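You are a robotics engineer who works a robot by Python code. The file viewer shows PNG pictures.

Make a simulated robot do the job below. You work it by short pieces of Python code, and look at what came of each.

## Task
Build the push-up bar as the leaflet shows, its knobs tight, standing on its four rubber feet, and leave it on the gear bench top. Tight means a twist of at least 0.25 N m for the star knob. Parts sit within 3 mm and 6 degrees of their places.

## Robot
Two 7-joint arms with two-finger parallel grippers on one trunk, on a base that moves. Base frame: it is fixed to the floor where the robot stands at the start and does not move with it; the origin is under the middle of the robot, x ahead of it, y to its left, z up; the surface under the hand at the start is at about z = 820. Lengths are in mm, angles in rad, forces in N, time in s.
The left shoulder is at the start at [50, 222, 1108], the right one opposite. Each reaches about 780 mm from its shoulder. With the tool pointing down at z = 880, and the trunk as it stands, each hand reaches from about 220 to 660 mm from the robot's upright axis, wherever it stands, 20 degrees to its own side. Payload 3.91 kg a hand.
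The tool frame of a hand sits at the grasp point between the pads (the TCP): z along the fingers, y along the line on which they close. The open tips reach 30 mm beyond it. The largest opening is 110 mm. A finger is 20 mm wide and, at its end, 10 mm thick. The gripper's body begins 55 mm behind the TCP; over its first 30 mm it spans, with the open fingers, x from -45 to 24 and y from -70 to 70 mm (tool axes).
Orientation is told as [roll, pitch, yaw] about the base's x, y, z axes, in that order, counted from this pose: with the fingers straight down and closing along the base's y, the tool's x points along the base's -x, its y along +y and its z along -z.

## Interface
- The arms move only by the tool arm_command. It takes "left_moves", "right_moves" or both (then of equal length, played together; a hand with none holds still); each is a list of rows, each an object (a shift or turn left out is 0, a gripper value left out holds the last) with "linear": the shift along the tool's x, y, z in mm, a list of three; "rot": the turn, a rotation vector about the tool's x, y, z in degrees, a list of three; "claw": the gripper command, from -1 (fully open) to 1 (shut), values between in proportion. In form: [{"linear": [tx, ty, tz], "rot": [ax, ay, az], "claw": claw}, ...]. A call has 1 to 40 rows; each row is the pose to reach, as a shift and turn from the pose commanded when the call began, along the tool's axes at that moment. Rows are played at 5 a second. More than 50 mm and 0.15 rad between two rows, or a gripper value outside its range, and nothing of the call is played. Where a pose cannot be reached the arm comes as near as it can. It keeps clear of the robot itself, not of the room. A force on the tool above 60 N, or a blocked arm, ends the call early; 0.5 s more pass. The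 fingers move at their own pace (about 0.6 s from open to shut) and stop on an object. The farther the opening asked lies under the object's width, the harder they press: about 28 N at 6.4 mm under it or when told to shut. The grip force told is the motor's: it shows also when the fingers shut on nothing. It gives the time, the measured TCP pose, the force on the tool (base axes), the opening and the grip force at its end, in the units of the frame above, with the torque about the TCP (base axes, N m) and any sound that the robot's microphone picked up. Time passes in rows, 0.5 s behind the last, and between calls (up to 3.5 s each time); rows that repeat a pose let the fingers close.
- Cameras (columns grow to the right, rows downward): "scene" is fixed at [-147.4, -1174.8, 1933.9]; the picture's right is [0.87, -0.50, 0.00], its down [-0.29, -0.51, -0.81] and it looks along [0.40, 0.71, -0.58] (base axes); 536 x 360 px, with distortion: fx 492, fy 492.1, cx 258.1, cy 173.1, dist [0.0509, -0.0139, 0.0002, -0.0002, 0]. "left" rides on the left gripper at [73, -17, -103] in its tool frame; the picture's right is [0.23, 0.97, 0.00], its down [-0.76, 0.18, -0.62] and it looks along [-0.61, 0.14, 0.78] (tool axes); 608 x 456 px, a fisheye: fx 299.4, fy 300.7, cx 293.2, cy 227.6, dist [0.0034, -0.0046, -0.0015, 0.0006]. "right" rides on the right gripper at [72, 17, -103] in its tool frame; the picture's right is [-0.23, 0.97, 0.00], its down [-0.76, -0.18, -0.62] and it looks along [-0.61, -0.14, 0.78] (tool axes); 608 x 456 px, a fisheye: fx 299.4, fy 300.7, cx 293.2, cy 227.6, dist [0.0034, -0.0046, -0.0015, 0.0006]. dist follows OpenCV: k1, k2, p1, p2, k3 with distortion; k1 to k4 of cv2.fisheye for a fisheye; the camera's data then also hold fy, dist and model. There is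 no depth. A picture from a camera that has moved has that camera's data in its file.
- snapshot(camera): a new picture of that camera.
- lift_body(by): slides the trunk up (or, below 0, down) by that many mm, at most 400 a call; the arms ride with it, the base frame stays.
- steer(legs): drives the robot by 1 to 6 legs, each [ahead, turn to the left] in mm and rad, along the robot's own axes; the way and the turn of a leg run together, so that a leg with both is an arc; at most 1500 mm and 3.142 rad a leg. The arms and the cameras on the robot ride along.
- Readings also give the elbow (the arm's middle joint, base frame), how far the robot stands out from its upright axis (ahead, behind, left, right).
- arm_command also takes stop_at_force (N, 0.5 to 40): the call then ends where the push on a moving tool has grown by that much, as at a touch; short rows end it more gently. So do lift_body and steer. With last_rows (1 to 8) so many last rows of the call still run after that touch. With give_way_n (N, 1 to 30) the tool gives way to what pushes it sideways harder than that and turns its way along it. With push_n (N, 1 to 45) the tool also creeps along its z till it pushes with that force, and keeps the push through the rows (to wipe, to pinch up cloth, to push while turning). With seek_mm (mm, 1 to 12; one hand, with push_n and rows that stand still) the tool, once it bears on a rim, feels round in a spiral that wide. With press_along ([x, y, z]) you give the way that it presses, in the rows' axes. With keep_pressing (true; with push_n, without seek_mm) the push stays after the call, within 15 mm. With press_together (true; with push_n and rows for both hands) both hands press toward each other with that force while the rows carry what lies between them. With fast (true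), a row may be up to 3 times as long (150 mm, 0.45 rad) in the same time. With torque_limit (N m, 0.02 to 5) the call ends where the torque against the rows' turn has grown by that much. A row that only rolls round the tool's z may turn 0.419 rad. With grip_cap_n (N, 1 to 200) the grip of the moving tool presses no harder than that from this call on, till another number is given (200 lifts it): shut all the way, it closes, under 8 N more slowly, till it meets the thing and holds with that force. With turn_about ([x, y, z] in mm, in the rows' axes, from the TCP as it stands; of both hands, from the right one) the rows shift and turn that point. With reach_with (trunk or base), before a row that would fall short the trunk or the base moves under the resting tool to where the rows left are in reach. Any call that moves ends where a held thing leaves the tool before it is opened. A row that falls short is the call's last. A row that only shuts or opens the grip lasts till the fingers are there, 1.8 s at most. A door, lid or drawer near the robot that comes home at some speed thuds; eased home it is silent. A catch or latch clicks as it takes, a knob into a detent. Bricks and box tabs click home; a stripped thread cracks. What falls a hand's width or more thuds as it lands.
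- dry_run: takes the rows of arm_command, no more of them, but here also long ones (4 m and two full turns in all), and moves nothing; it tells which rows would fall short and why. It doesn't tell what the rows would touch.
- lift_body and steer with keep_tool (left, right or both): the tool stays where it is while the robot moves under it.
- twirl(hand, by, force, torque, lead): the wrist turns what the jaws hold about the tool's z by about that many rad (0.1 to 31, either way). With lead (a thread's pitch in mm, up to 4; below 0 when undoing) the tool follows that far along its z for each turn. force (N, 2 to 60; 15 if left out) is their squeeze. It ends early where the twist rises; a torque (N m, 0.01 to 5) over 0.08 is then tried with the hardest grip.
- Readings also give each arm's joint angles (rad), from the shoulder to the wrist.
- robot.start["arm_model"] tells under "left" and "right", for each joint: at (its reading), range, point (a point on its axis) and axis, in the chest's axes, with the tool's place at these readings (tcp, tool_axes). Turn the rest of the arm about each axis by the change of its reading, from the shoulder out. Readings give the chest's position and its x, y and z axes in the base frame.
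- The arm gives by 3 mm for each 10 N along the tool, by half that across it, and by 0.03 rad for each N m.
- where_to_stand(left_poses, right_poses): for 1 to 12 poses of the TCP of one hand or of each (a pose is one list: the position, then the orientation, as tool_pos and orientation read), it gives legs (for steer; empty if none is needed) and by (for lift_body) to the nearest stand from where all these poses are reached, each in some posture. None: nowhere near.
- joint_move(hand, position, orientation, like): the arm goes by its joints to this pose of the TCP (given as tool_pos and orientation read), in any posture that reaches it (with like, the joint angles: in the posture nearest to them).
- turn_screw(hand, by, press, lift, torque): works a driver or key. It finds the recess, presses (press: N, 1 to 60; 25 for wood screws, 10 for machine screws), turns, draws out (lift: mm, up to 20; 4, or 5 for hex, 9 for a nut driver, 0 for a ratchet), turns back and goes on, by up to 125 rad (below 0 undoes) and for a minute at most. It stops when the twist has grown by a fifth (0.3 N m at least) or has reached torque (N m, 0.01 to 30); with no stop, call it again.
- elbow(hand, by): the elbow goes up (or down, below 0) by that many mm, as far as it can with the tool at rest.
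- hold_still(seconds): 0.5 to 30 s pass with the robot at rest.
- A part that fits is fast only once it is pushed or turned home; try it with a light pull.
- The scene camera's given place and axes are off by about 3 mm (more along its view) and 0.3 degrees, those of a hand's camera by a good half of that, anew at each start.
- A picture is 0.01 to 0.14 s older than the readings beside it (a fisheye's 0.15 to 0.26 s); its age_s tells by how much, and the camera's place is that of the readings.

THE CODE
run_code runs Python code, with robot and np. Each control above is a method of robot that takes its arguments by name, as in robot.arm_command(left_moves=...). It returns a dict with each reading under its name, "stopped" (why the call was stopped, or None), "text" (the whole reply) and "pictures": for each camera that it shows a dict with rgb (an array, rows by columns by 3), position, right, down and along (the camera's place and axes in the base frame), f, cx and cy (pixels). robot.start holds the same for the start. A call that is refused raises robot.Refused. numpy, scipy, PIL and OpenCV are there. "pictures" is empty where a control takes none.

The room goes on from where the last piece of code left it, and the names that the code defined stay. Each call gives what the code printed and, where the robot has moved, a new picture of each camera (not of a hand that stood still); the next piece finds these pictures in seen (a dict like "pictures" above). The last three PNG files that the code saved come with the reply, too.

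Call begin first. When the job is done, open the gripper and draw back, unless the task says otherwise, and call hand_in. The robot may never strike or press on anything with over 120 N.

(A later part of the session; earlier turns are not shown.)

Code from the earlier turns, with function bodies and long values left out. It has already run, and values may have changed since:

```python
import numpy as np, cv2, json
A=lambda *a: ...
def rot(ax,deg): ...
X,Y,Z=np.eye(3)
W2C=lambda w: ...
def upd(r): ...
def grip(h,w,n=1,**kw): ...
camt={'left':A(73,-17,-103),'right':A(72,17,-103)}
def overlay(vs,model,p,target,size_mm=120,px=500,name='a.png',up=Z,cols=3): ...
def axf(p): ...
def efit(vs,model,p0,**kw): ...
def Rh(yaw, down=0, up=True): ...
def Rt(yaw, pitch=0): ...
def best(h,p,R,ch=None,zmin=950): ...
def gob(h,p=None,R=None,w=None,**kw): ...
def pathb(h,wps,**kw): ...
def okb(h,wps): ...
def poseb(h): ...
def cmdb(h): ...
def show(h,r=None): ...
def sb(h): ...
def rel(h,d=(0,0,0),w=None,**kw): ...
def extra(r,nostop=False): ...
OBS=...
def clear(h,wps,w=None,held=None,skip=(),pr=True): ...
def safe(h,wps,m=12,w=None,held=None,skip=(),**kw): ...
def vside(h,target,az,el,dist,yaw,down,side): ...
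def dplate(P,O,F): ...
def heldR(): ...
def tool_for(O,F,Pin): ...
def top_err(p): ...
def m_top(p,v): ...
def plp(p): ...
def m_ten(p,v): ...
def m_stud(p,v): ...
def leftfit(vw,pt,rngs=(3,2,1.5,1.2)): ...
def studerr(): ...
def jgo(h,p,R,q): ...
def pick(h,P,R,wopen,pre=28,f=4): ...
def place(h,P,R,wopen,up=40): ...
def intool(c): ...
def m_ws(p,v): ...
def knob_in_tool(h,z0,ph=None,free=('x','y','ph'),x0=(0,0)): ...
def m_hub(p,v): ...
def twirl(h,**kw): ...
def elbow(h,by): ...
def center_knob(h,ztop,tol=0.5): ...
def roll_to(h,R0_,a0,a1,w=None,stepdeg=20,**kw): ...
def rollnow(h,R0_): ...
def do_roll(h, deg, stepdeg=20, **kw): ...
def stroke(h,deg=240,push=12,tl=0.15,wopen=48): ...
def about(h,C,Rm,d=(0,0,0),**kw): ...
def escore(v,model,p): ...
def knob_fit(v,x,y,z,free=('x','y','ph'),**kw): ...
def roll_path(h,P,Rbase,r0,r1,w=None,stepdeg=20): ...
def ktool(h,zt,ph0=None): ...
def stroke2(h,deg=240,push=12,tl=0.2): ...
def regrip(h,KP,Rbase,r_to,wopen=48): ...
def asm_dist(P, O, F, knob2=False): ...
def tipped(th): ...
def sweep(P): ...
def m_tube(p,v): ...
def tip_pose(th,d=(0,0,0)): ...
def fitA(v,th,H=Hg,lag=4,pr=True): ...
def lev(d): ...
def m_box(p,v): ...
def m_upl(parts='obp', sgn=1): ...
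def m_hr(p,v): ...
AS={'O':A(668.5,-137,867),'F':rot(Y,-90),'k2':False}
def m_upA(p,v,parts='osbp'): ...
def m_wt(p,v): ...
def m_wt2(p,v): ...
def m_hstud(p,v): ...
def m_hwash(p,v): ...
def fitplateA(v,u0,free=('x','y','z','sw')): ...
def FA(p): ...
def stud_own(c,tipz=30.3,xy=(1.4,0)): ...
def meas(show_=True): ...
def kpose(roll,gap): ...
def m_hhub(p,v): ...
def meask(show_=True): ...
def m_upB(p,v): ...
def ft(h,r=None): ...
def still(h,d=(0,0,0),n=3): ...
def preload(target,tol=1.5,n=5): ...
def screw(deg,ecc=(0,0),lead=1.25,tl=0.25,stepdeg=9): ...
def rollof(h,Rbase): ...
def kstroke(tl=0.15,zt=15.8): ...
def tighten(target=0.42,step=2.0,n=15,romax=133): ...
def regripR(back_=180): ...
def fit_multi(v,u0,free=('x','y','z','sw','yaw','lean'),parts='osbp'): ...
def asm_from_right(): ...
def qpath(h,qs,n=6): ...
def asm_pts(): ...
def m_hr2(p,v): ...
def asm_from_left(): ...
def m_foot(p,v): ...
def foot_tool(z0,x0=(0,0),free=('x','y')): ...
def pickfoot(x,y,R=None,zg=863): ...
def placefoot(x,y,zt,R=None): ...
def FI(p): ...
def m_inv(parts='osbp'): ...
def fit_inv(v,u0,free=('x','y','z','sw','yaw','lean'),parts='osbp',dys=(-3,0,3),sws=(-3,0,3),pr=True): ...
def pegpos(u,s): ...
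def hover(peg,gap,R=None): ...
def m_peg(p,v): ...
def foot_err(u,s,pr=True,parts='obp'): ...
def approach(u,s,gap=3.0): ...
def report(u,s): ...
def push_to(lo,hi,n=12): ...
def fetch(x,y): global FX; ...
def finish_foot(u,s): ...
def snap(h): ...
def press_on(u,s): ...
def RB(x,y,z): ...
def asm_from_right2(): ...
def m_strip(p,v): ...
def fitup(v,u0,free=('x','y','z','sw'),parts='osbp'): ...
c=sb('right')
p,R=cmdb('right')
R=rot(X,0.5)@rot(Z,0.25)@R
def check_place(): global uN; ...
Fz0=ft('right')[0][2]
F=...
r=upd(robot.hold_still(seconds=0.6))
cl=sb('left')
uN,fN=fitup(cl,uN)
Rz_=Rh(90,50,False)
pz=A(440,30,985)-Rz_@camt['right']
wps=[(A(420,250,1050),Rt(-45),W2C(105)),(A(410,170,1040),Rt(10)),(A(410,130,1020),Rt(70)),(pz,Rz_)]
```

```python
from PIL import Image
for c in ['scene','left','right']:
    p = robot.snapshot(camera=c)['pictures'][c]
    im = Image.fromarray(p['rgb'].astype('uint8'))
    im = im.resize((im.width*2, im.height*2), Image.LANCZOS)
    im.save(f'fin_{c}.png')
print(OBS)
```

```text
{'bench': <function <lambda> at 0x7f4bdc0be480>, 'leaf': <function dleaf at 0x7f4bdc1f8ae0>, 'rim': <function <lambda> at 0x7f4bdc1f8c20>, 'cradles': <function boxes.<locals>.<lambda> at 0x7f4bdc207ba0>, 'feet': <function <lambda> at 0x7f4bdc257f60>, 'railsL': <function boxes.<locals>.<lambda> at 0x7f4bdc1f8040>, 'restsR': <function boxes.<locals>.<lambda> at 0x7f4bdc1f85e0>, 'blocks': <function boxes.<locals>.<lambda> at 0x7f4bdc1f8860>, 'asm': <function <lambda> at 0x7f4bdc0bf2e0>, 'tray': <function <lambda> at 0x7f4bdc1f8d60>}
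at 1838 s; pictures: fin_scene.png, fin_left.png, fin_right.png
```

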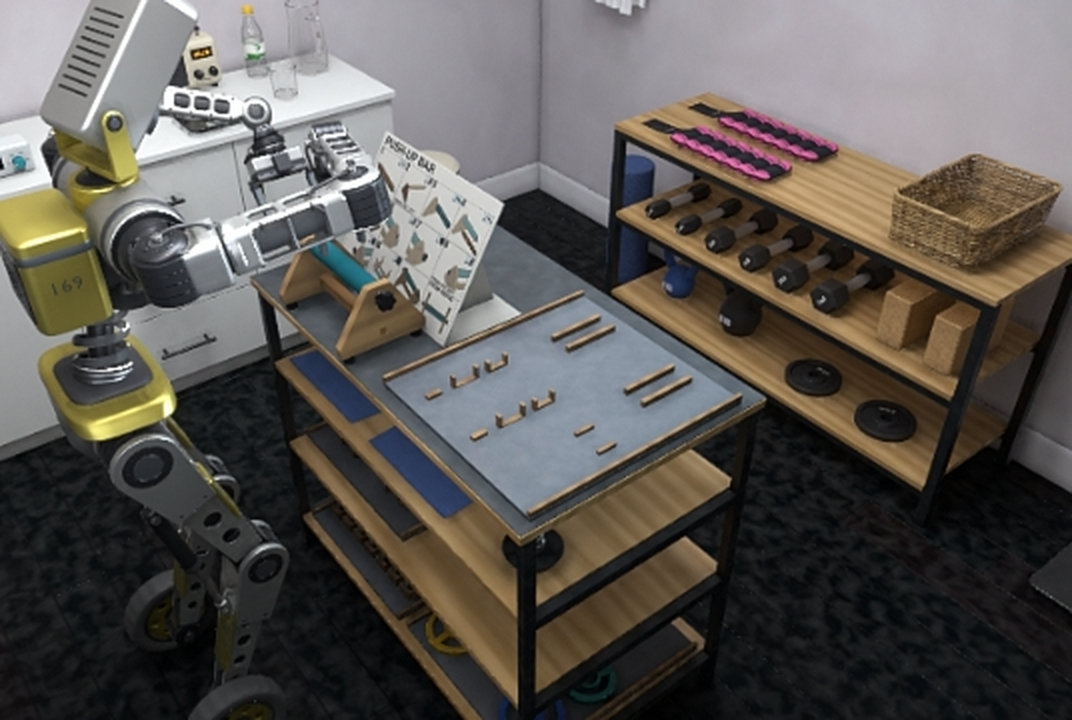

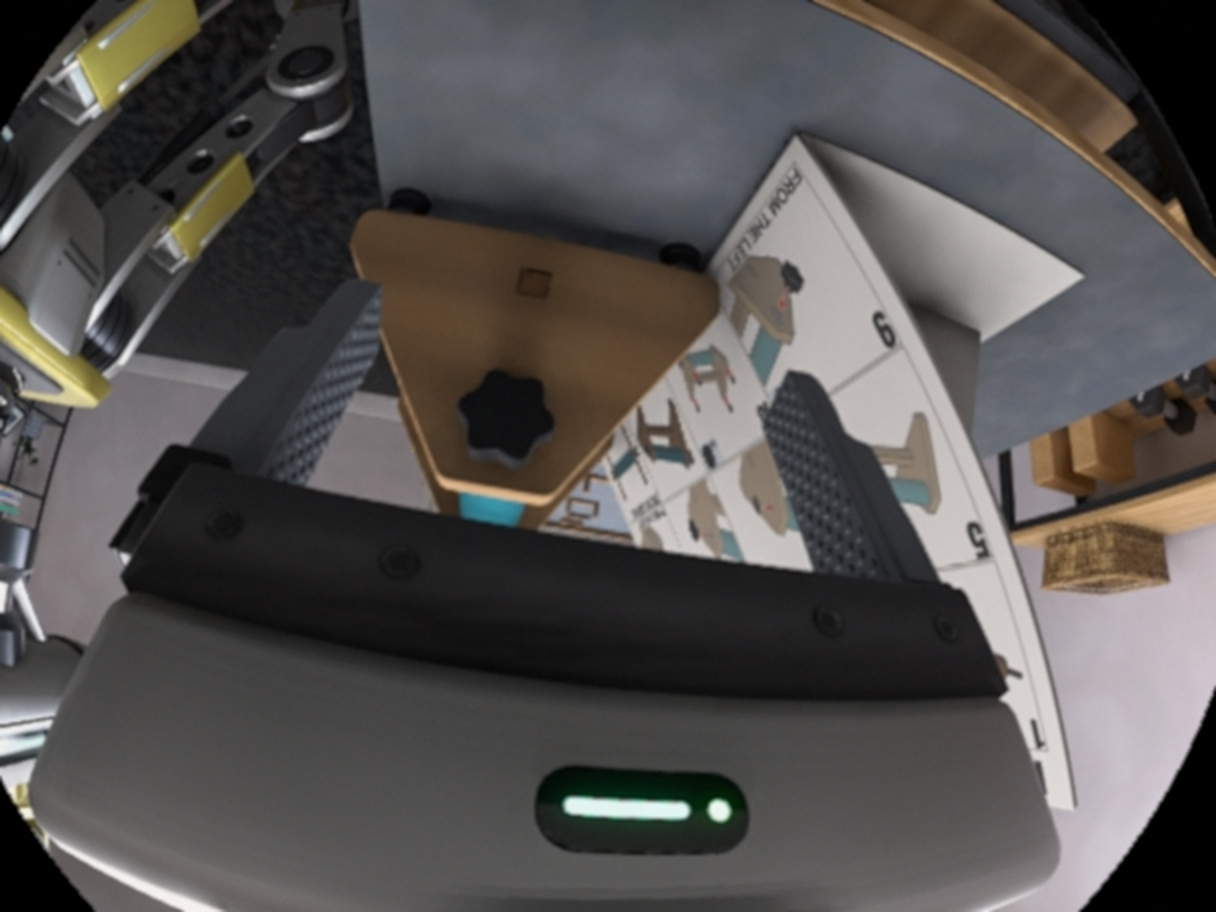

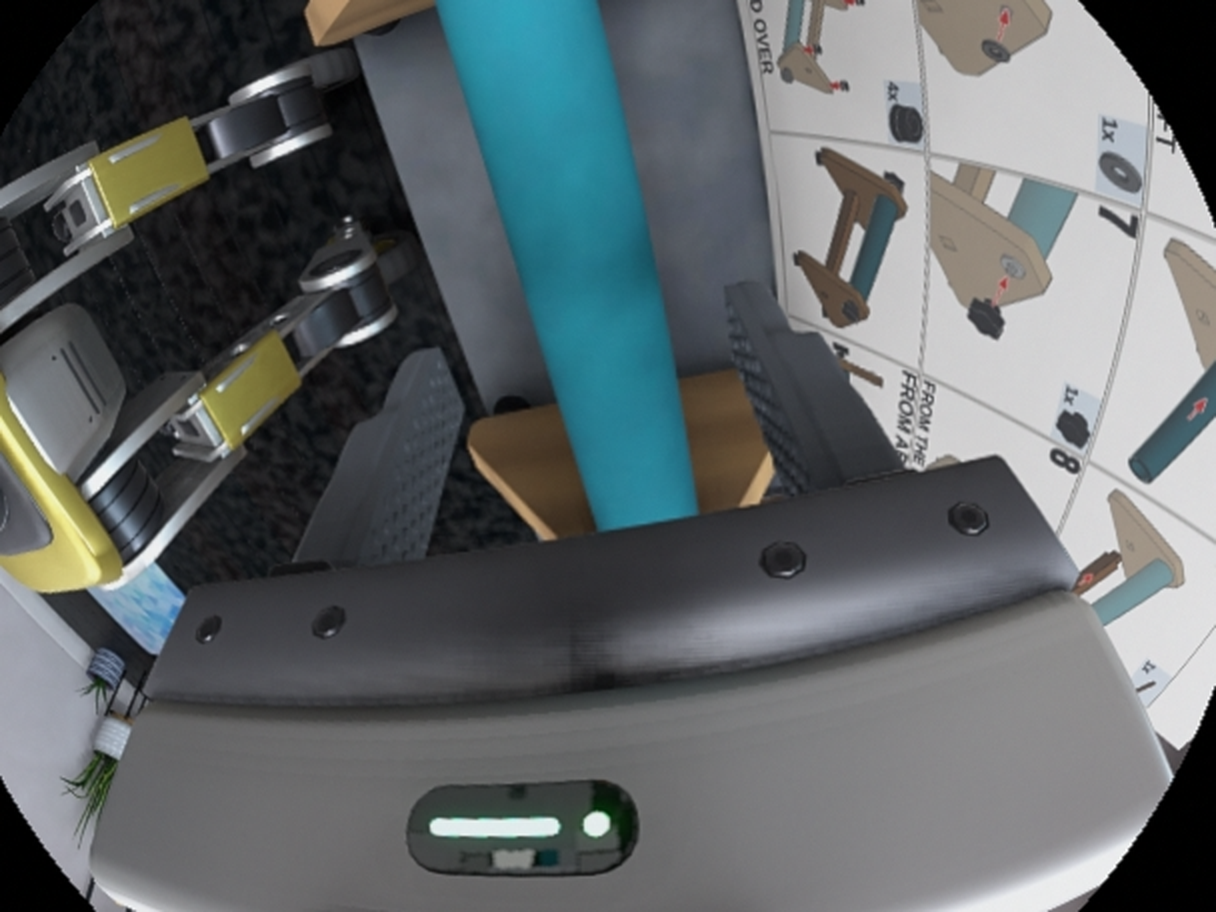

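```python
show('right'); show('left')
pz=A(457,151,952)
wps=[(A(400,365,1075),Rt(-90)),(A(380,250,1085),Rt(-135)),(A(390,150,1075),Rt(-200)),(A(410,120,1040),Rt(-260)),(A(435,120,975),Rh(90,55,False))]
print(clear('right',wps)); print(okb('right',wps))
wps2=[(A(400,365,1075),Rt(-90)),(A(380,250,1085),Rt(-90)),(A(400,130,1075),Rt(-90)),(A(430,130,960),Rt(-90))]
print(clear('right',wps2)); print(okb('right',wps2))
print(Rh(90,55,False).round(2)); print(Rt(-270).round(2)); print(Rt(-90).round(2))
```

```text
r pos [ 429.58  370.36 1019.3 ] F [ 0.1 -0.6 -0.8] T [ 0.03 -0.03  0.01] w 70.1 g 0.2 elb [ 337.   96. 1236.] q [ 1.7  0.2 -1.7  1.6 -1.4  1.5 -0.3]
l pos [447.83 625.83 976.3 ] F [0.1 1.  0.5] T [-0.02 -0.03  0.  ] w 105.7 g 0.1 elb [ 192.  852. 1195.] q [ 1.6  1.2 -1.8  1.7  2.2 -1.1 -1.3]
  clear {'asm': 47}
47.086249829626965
   dry: right hand would fall short: row 9 (row 9: joint 7 at its end (1 is at the shoulder); short by 7.0 mm and 1.065 rad; another posture of the arm reaches the last pose; with reach_with the robot looks for a place from which the rows are in reach)
False
  clear {'asm': 47}
47.086249829626965
True
[[-0.   -1.    0.  ]
 [-0.82  0.    0.57]
 [-0.57  0.   -0.82]]
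[[ 0. -1.  0.]
 [-1. -0.  0.]
 [ 0.  0. -1.]]
[[-0.  1.  0.]
 [ 1.  0.  0.]
 [ 0.  0. -1.]]
at 1838 s; pictures: scene
```

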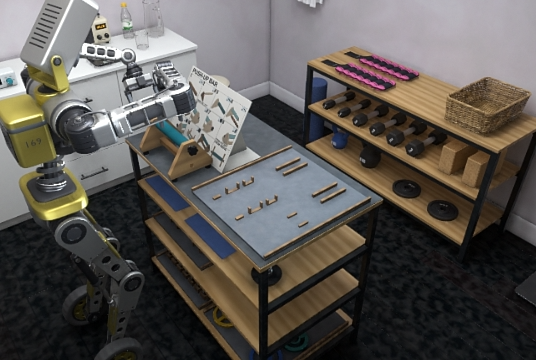

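```python
wps=[(A(405,365,1075),Rt(-90)),(A(390,250,1085),Rt(-90)),(A(400,110,1060),Rt(-90))]
r=safe('right',wps,m=15)
show('right')
for pz,R in [(A(440,120,930),Rh(90,45,True)),(A(440,120,930),Rh(90,60,True)),(A(440,110,930),Rh(90,75,True))]:
    print(pz, clear('right',[(pz,R)]), okb('right',[(pz,R)]))
```

```text
clear {'asm': 47}
r pos [ 400.62  110.93 1059.7 ] F [-0.9  0.   1.1] T [ 0.   -0.05  0.  ] w 70.1 g 0.0 elb [ 208. -101. 1230.] q [ 1.8  1.  -1.6  2.  -1.4  1.6 -0.7]
r pos [ 400.62  110.93 1059.7 ] F [-0.9  0.   1.1] T [ 0.   -0.05  0.  ] w 70.1 g 0.0 elb [ 208. -101. 1230.] q [ 1.8  1.  -1.6  2.  -1.4  1.6 -0.7]
  clear {'asm': 69, 'tray': 60}
[440. 120. 930.] 60.7157287525381 True
  clear {'tray': 58}
[440. 120. 930.] 58.01923788646684 True
  clear {'cradles': 61, 'tray': 57}
[440. 110. 930.] 57.43403476030278 True
at 1841 s; pictures: scene, right
```

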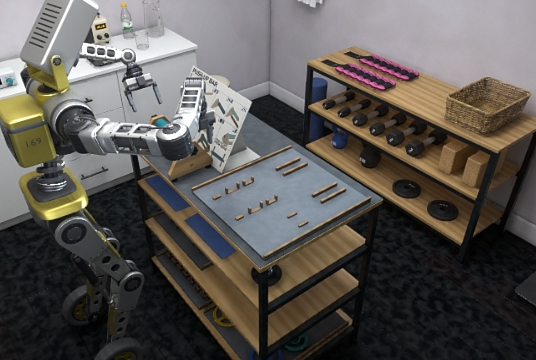

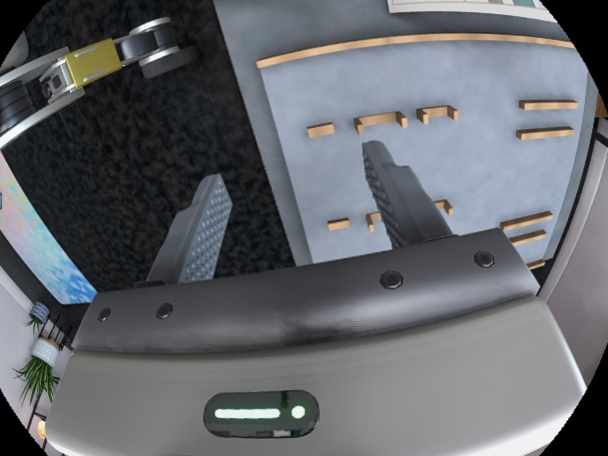

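```python
wps=[(A(425,100,1000),Rh(90,60,True)),(A(440,100,930),Rh(90,35,True))]
r=safe('right',wps,m=25)
show('right')
robot.hold_still(seconds=0.6)
v=sb('right')
overlay([v],None,None,A(431,245,870),300,1000)
```

```text
clear {'cradles': 68, 'tray': 63}
r pos [439.72  99.09 930.1 ] F [ 0.9 -0.4  0.7] T [-0.03  0.    0.04] w 70.1 g 0.1 elb [ 179. -120. 1137.] q [ 1.2  1.1 -1.5  1.4 -0.7  1.1 -1.7]
r pos [439.72  99.09 930.1 ] F [ 0.9 -0.4  0.7] T [-0.03  0.    0.04] w 70.1 g 0.1 elb [ 179. -120. 1137.] q [ 1.2  1.1 -1.5  1.4 -0.7  1.1 -1.7]
at 1844 s; pictures: scene, right, a.png
```

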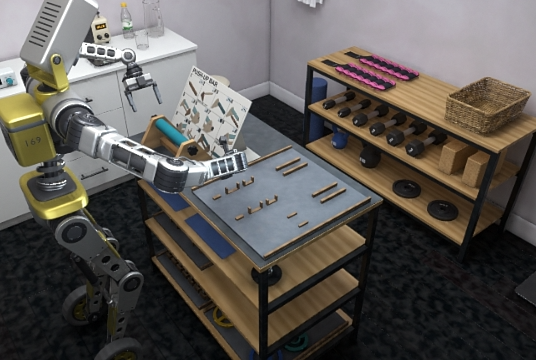

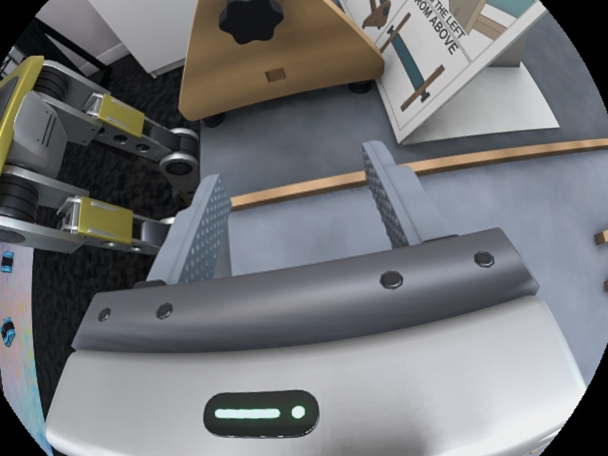

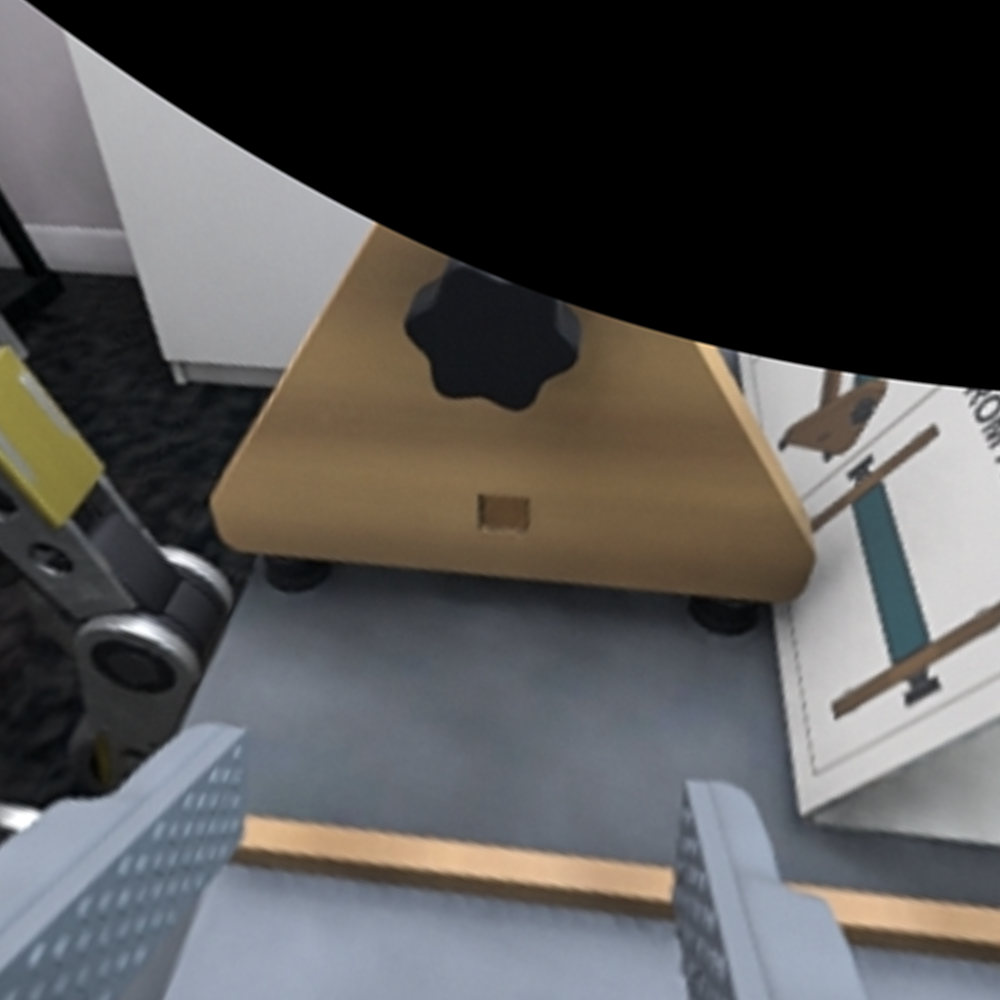

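```python
print(v['position'])
R=Rh(90,20,True)
off=R@A(72,17,-103); print(off)
for zc in (1000,):
    cam=A(521+(zc-820)*0.562-12,10,zc); pz=cam-off; print(pz)
    wps=[(A(480,80,940),R),(pz,R)]
    print(clear('right',wps), okb('right',wps))
```

```text
[ 455.65   56.39 1044.88]
[ 17.   -72.16 102.89]
[593.16  82.16 897.11]
  clear {'bench': 53, 'leaf': 62, 'cradles': 37, 'railsL': 42, 'tray': 32}
   dry: right hand would fall short: row 2 (row 2: the arm is stretched; short by 59.0 mm and 0.0 rad; no clear posture reaches the last pose from here; it does with the base 100.0 mm ahead and 0.0 to the left and the trunk moved by -150.0; with reach_with the robot looks for a place from which the rows are in reach)
32.63899648841664 False
at 1844 s; pictures: scene
```

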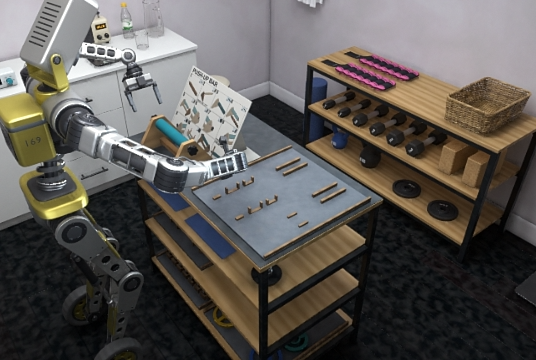

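```python
vl=sb('left'); print(vl['position'])
for dn,zc,bc in [(55,1000,750),(40,930,750),(30,900,760),(20,890,760)]:
    R=Rh(-90,dn,False); off=R@A(73,-17,-103)
    cam=A(521+(zc-820)*0.562-8,bc,zc); pz=cam-off; print(dn,zc,pz.round())
    wps=[(A(450,670,976),Rh(-90,55,False)),(pz,R)]
    print(clear('left',wps), okb('left',wps))
```

```text
[ 431.66  744.08 1020.21]
55 1000 [631. 631. 957.]
  clear {'leaf': 8}
   dry: left hand would fall short: row 3 (row 3: the arm is stretched; short by 17.0 mm and 0.0 rad; no clear posture reaches the last pose from here; it does with the base 100.0 mm ahead and 0.0 to the left; it does with the tool turned by [0.401, -0.244, 0.209] rad about the base axes; with reach_with the robot looks for a place from which the rows are in reach)
8.855168581458143 False
40 930 [592. 624. 920.]
  clear {'leaf': 14}
14.759390318909688 True
30 900 [575. 634. 912.]
  clear {'bench': 68, 'leaf': 16}
   dry: left hand would fall short: row 2 (row 2: the arm is stretched; short by 5.0 mm and 0.017 rad; the last pose is in reach with the trunk moved by -50.0 mm; with reach_with the robot looks for a place from which the rows are in reach)
16.72672869454739 False
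20 890 [569. 638. 923.]
  clear {'leaf': 15}
   dry: left hand would fall short: row 3 (row 3: the arm is stretched; short by 10.0 mm and 0.052 rad; the last pose is in reach with the trunk moved by -50.0 mm; with reach_with the robot looks for a place from which the rows are in reach)
15.768869709470842 False
at 1845 s; pictures: scene
```

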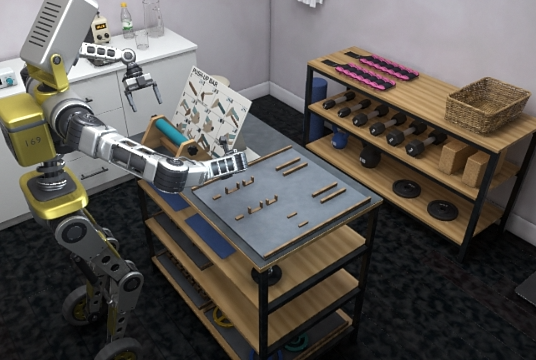

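```python
for yaw,dn,zc,bc in [(-75,35,905,775),(-65,35,905,775),(-65,30,890,775),(-55,30,890,770)]:
    R=Rh(yaw,dn,False); off=R@A(73,-17,-103)
    cam=A(521+(zc-820)*0.562-8,bc,zc); pz=cam-off; print(yaw,dn,zc,pz.round())
    wps=[(A(450,675,976),Rh(-90,55,False)),(pz,R)]
    print(clear('left',wps), okb('left',wps))
```

```text
-75 35 905 [610. 657. 906.]
  clear {'bench': 60, 'leaf': 12}
12.99877137377281 True
-65 35 905 [630. 668. 906.]
  clear {'bench': 60, 'leaf': 15}
15.900061590196781 True
-65 30 890 [621. 668. 902.]
  clear {'bench': 58, 'leaf': 15}
15.678137563487732 True
-55 30 890 [638. 677. 902.]
  clear {'bench': 58, 'leaf': 19}
19.10538275810028 True
at 1845 s; pictures: scene
```

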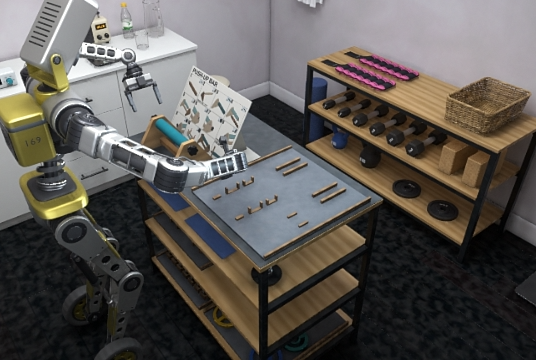

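```python
yaw,dn,zc,bc=-68,32,895,800
R=Rh(yaw,dn,False); off=R@A(73,-17,-103)
cam=A(521+(zc-820)*0.562-8,bc,zc); pz=cam-off; print(pz)
wps=[(A(450,690,976),Rh(-90,55,False)),(pz,R)]
r=safe('left',wps,m=25)
robot.hold_still(seconds=0.6)
vl=sb('left'); print(vl['position'])
overlay([vl],None,None,A(520,490,845),130,900)
```

```text
[618.12 689.51 902.33]
  clear {'bench': 57, 'leaf': 37}
   dry: left hand would fall short: row 3 (row 3: joint 4 at its end (1 is at the shoulder); short by 10.0 mm and 0.017 rad; the last pose is in reach with the trunk moved by -50.0 mm; with reach_with the robot looks for a place from which the rows are in reach)
Traceback (most recent call last):
  File "code240", line 6, in <module>
    r=safe('left',wps,m=25)
  File "code48", line 46, in safe
    if not okb(h,wps): raise RuntimeError('not in reach')
                       ^^^^^^^^^^^^^^^^^^^^^^^^^^^^^^^^^^
RuntimeError: not in reach
at 1845 s; pictures: scene
```

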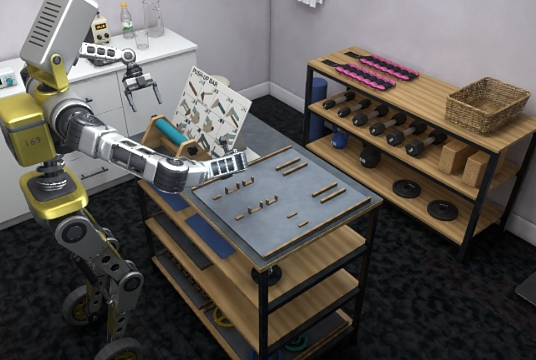

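```python
for yaw,dn,zc,bc in [(-62,35,900,790),(-55,33,895,785),(-50,33,895,780)]:
    R=Rh(yaw,dn,False); off=R@A(73,-17,-103)
    cam=A(521+(zc-820)*0.562-8,bc,zc); pz=cam-off; print(pz)
    wps=[(A(450,690,976),Rh(-90,55,False)),(pz,R)]
    if clear('left',wps)>=25 and okb('left',wps):
        r=pathb('left',wps)
        robot.hold_still(seconds=0.6)
        vl=sb('left'); print(vl['position'])
        overlay([vl],None,None,A(520,490,845),130,900)
        break
```

```text
[632.24 686.51 900.72]
  clear {'bench': 55, 'leaf': 33}
l pos [631.64 686.16 899.1 ] F [-0.   0.5  0.6] T [0.   0.02 0.  ] w 105.7 g 0.0 elb [ 308.  714. 1099.] q [ 1.2  0.5 -1.4  0.2  2.5 -1.3 -1.8]
[557.11 789.53 900.57]
at 1849 s; pictures: scene, left, a.png
```

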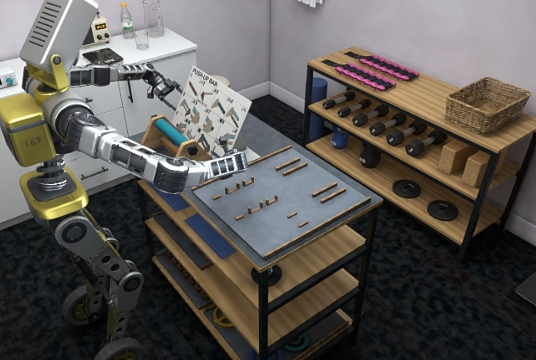

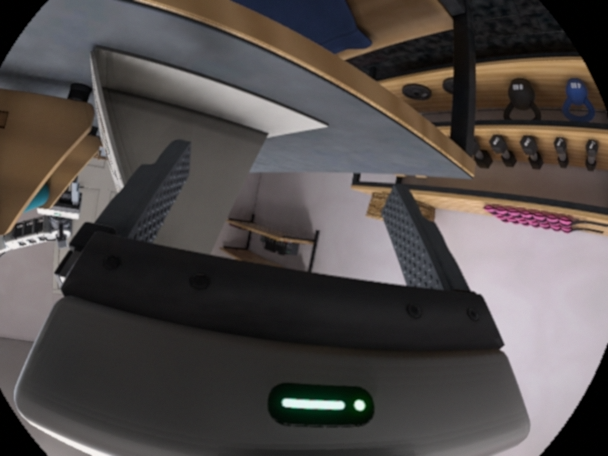

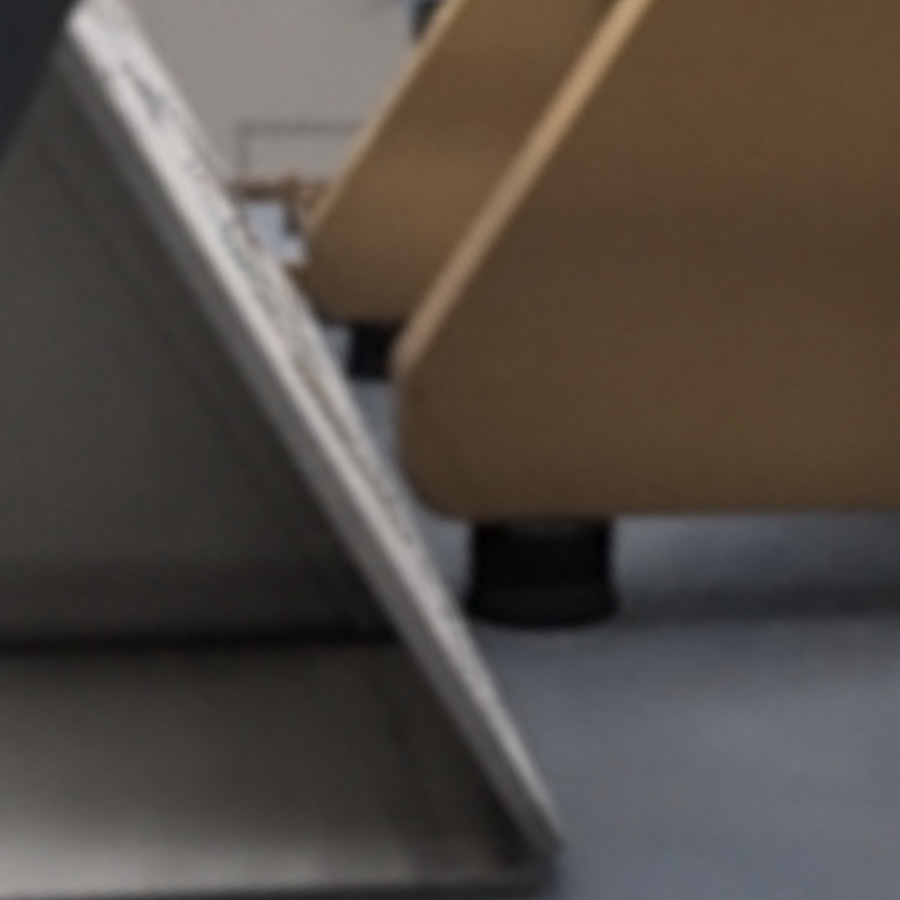

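```python
R=Rh(-58,33,False); off=R@A(73,-17,-103)
cam=A(556,783,882); pz=cam-off; print(pz)
wps=[(pz,R)]
r=safe('left',wps,m=22)
robot.hold_still(seconds=0.6)
vs=[sb('left') for i in range(4)]
vl=dict(vs[0]); vl['rgb']=np.mean([x['rgb'].astype(float) for x in vs],0).astype('uint8'); print(vl['position'])
overlay([vl],None,None,A(520,400,845),130,900)
```

```text
[637.26 685.03 887.13]
  clear {'bench': 42, 'leaf': 40}
l pos [638.14 684.21 886.  ] F [ 0.7 -0.4 -0.9] T [0.   0.02 0.02] w 105.7 g 0.0 elb [ 307.  711. 1092.] q [ 1.2  0.5 -1.3  0.2  2.6 -1.2 -1.8]
[556.73 782.17 881.94]
at 1852 s; pictures: scene, left, a.png
```

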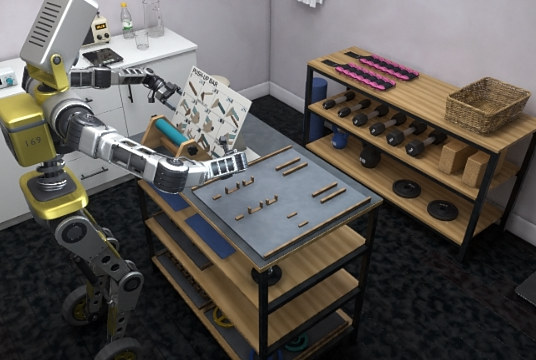

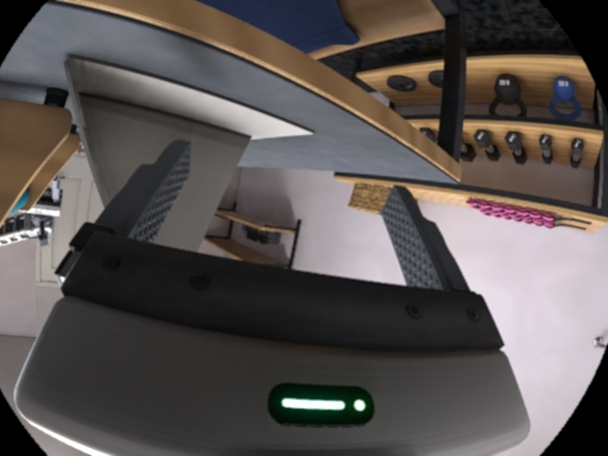

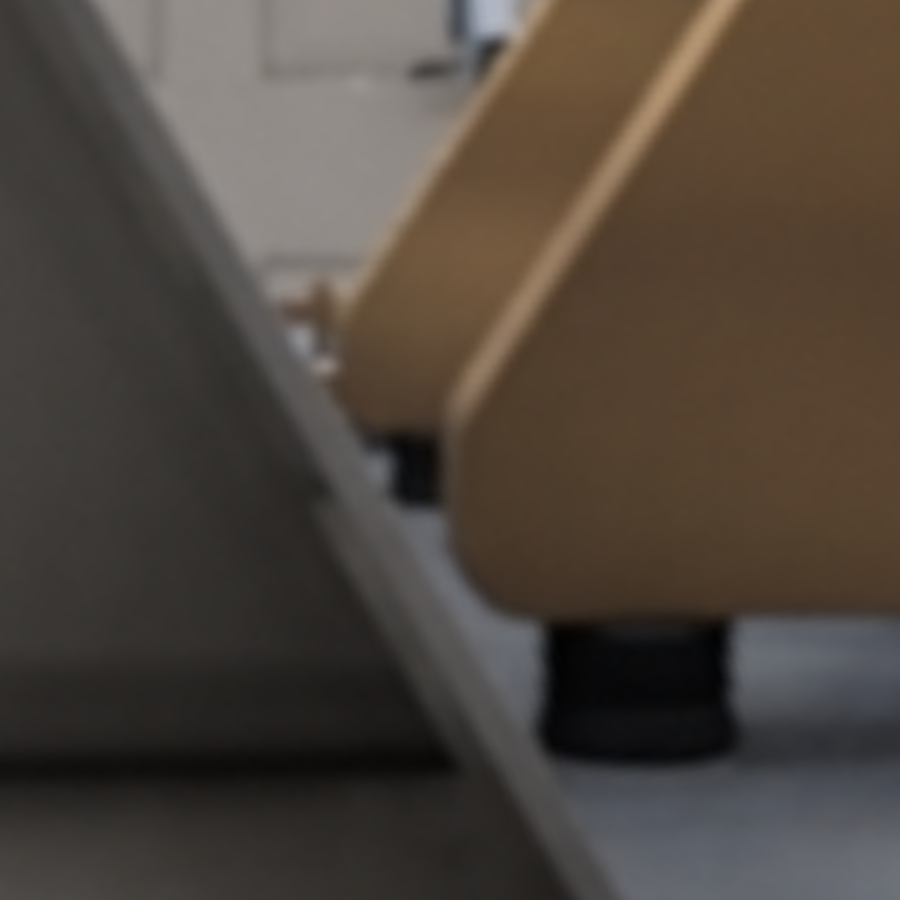

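```python
wl=[(A(600,720,930),Rh(-65,40,False)),(A(450,700,990),Rh(-90,55,False)),(A(370,690,1080),Rh(-90,55,False))]
r=safe('left',wl,m=22)
wr=[(A(425,90,1000),Rh(90,45,True)),(A(370,60,1080),Rh(90,40,True))]
r=safe('right',wr,m=22,w=105)
r=grip('right',105)
robot.hold_still(seconds=1.0)
vl=sb('left'); vr=sb('right')
overlay([vl],None,None,A(431,400,900),380,800,name='l.png')
p=robot.snapshot(camera='scene')['pictures']['scene']
im=Image.fromarray(p['rgb'].astype('uint8')).crop((105,50,295,220)); im.resize((im.width*5,im.height*5),Image.LANCZOS).save('s.png')
```

```text
clear {'bench': 49, 'leaf': 41}
l pos [ 368.76  689.35 1080.9 ] F [ 0.1 -0.1 -0.3] T [ 0.01 -0.    0.  ] w 105.7 g 0.0 elb [  96.  885. 1196.] q [ 1.4  1.5 -1.2  1.9  2.2 -1.5 -1.2]
  clear {}
r pos [ 367.57   59.86 1078.6 ] F [ 0.1  0.3 -0.4] T [-0.01  0.02 -0.01] w 70.1 g 0.0 elb [  85. -154. 1194.] q [ 1.4  1.5 -1.4  1.8 -0.7  1.4 -1.4]
r pos [ 367.5    60.07 1078.6 ] F [-0.5  0.5 -0.2] T [ 0.03 -0.    0.03] w 105.0 g 0.1 elb [  85. -152. 1195.] q [ 1.4  1.5 -1.4  1.8 -0.7  1.4 -1.4]
at 1860 s; pictures: scene, right, left, l.png, s.png
```

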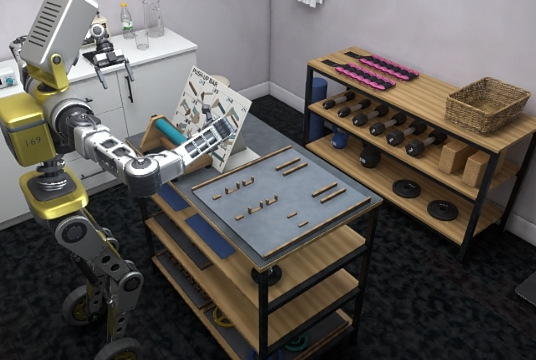

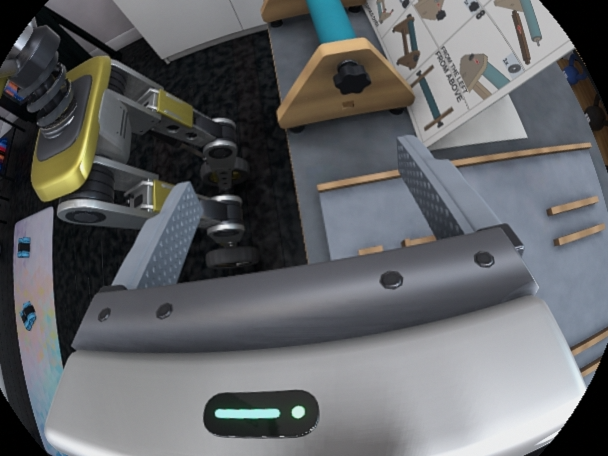

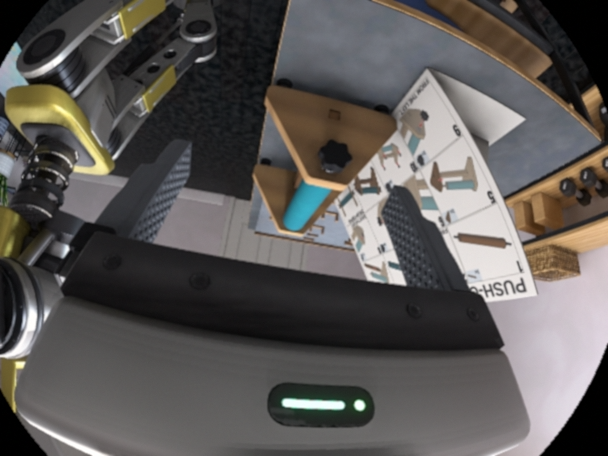

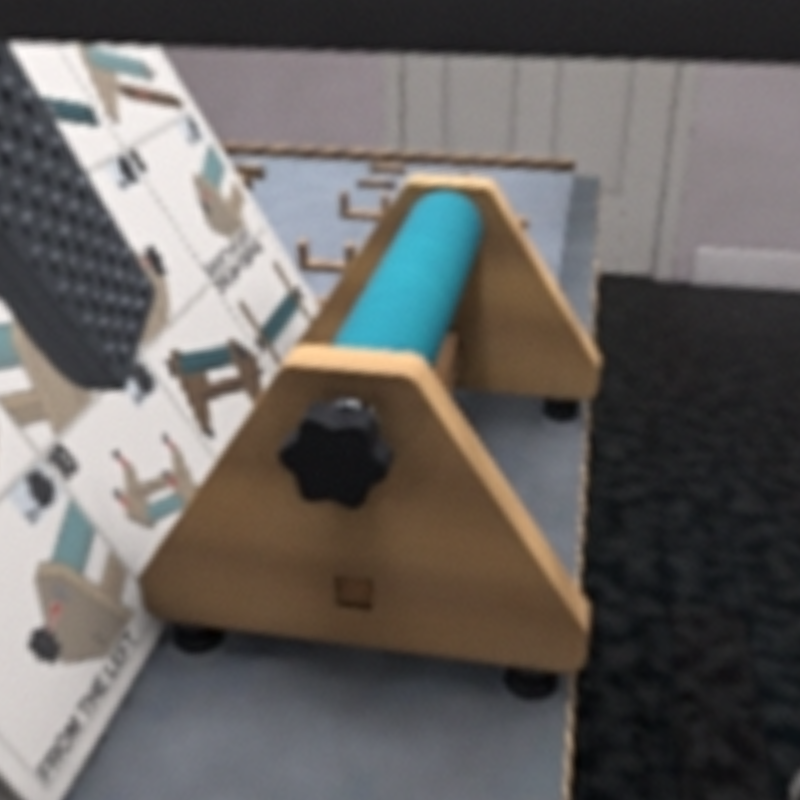

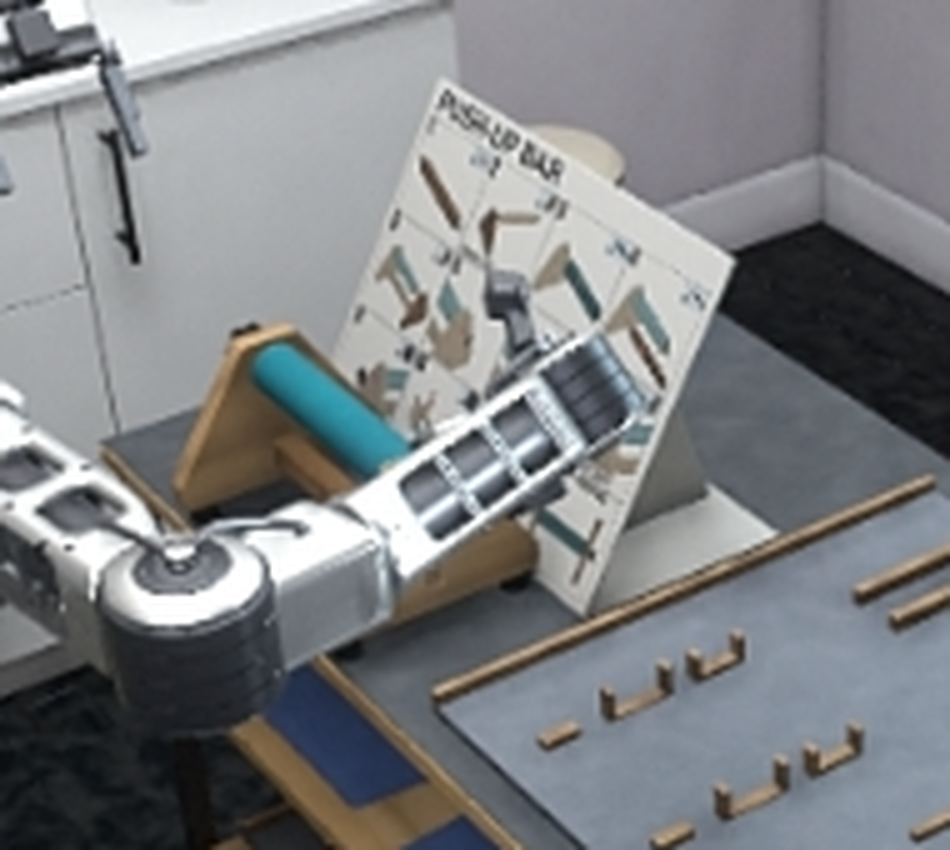

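Request:
hand_in()

```text
Handed in.
```

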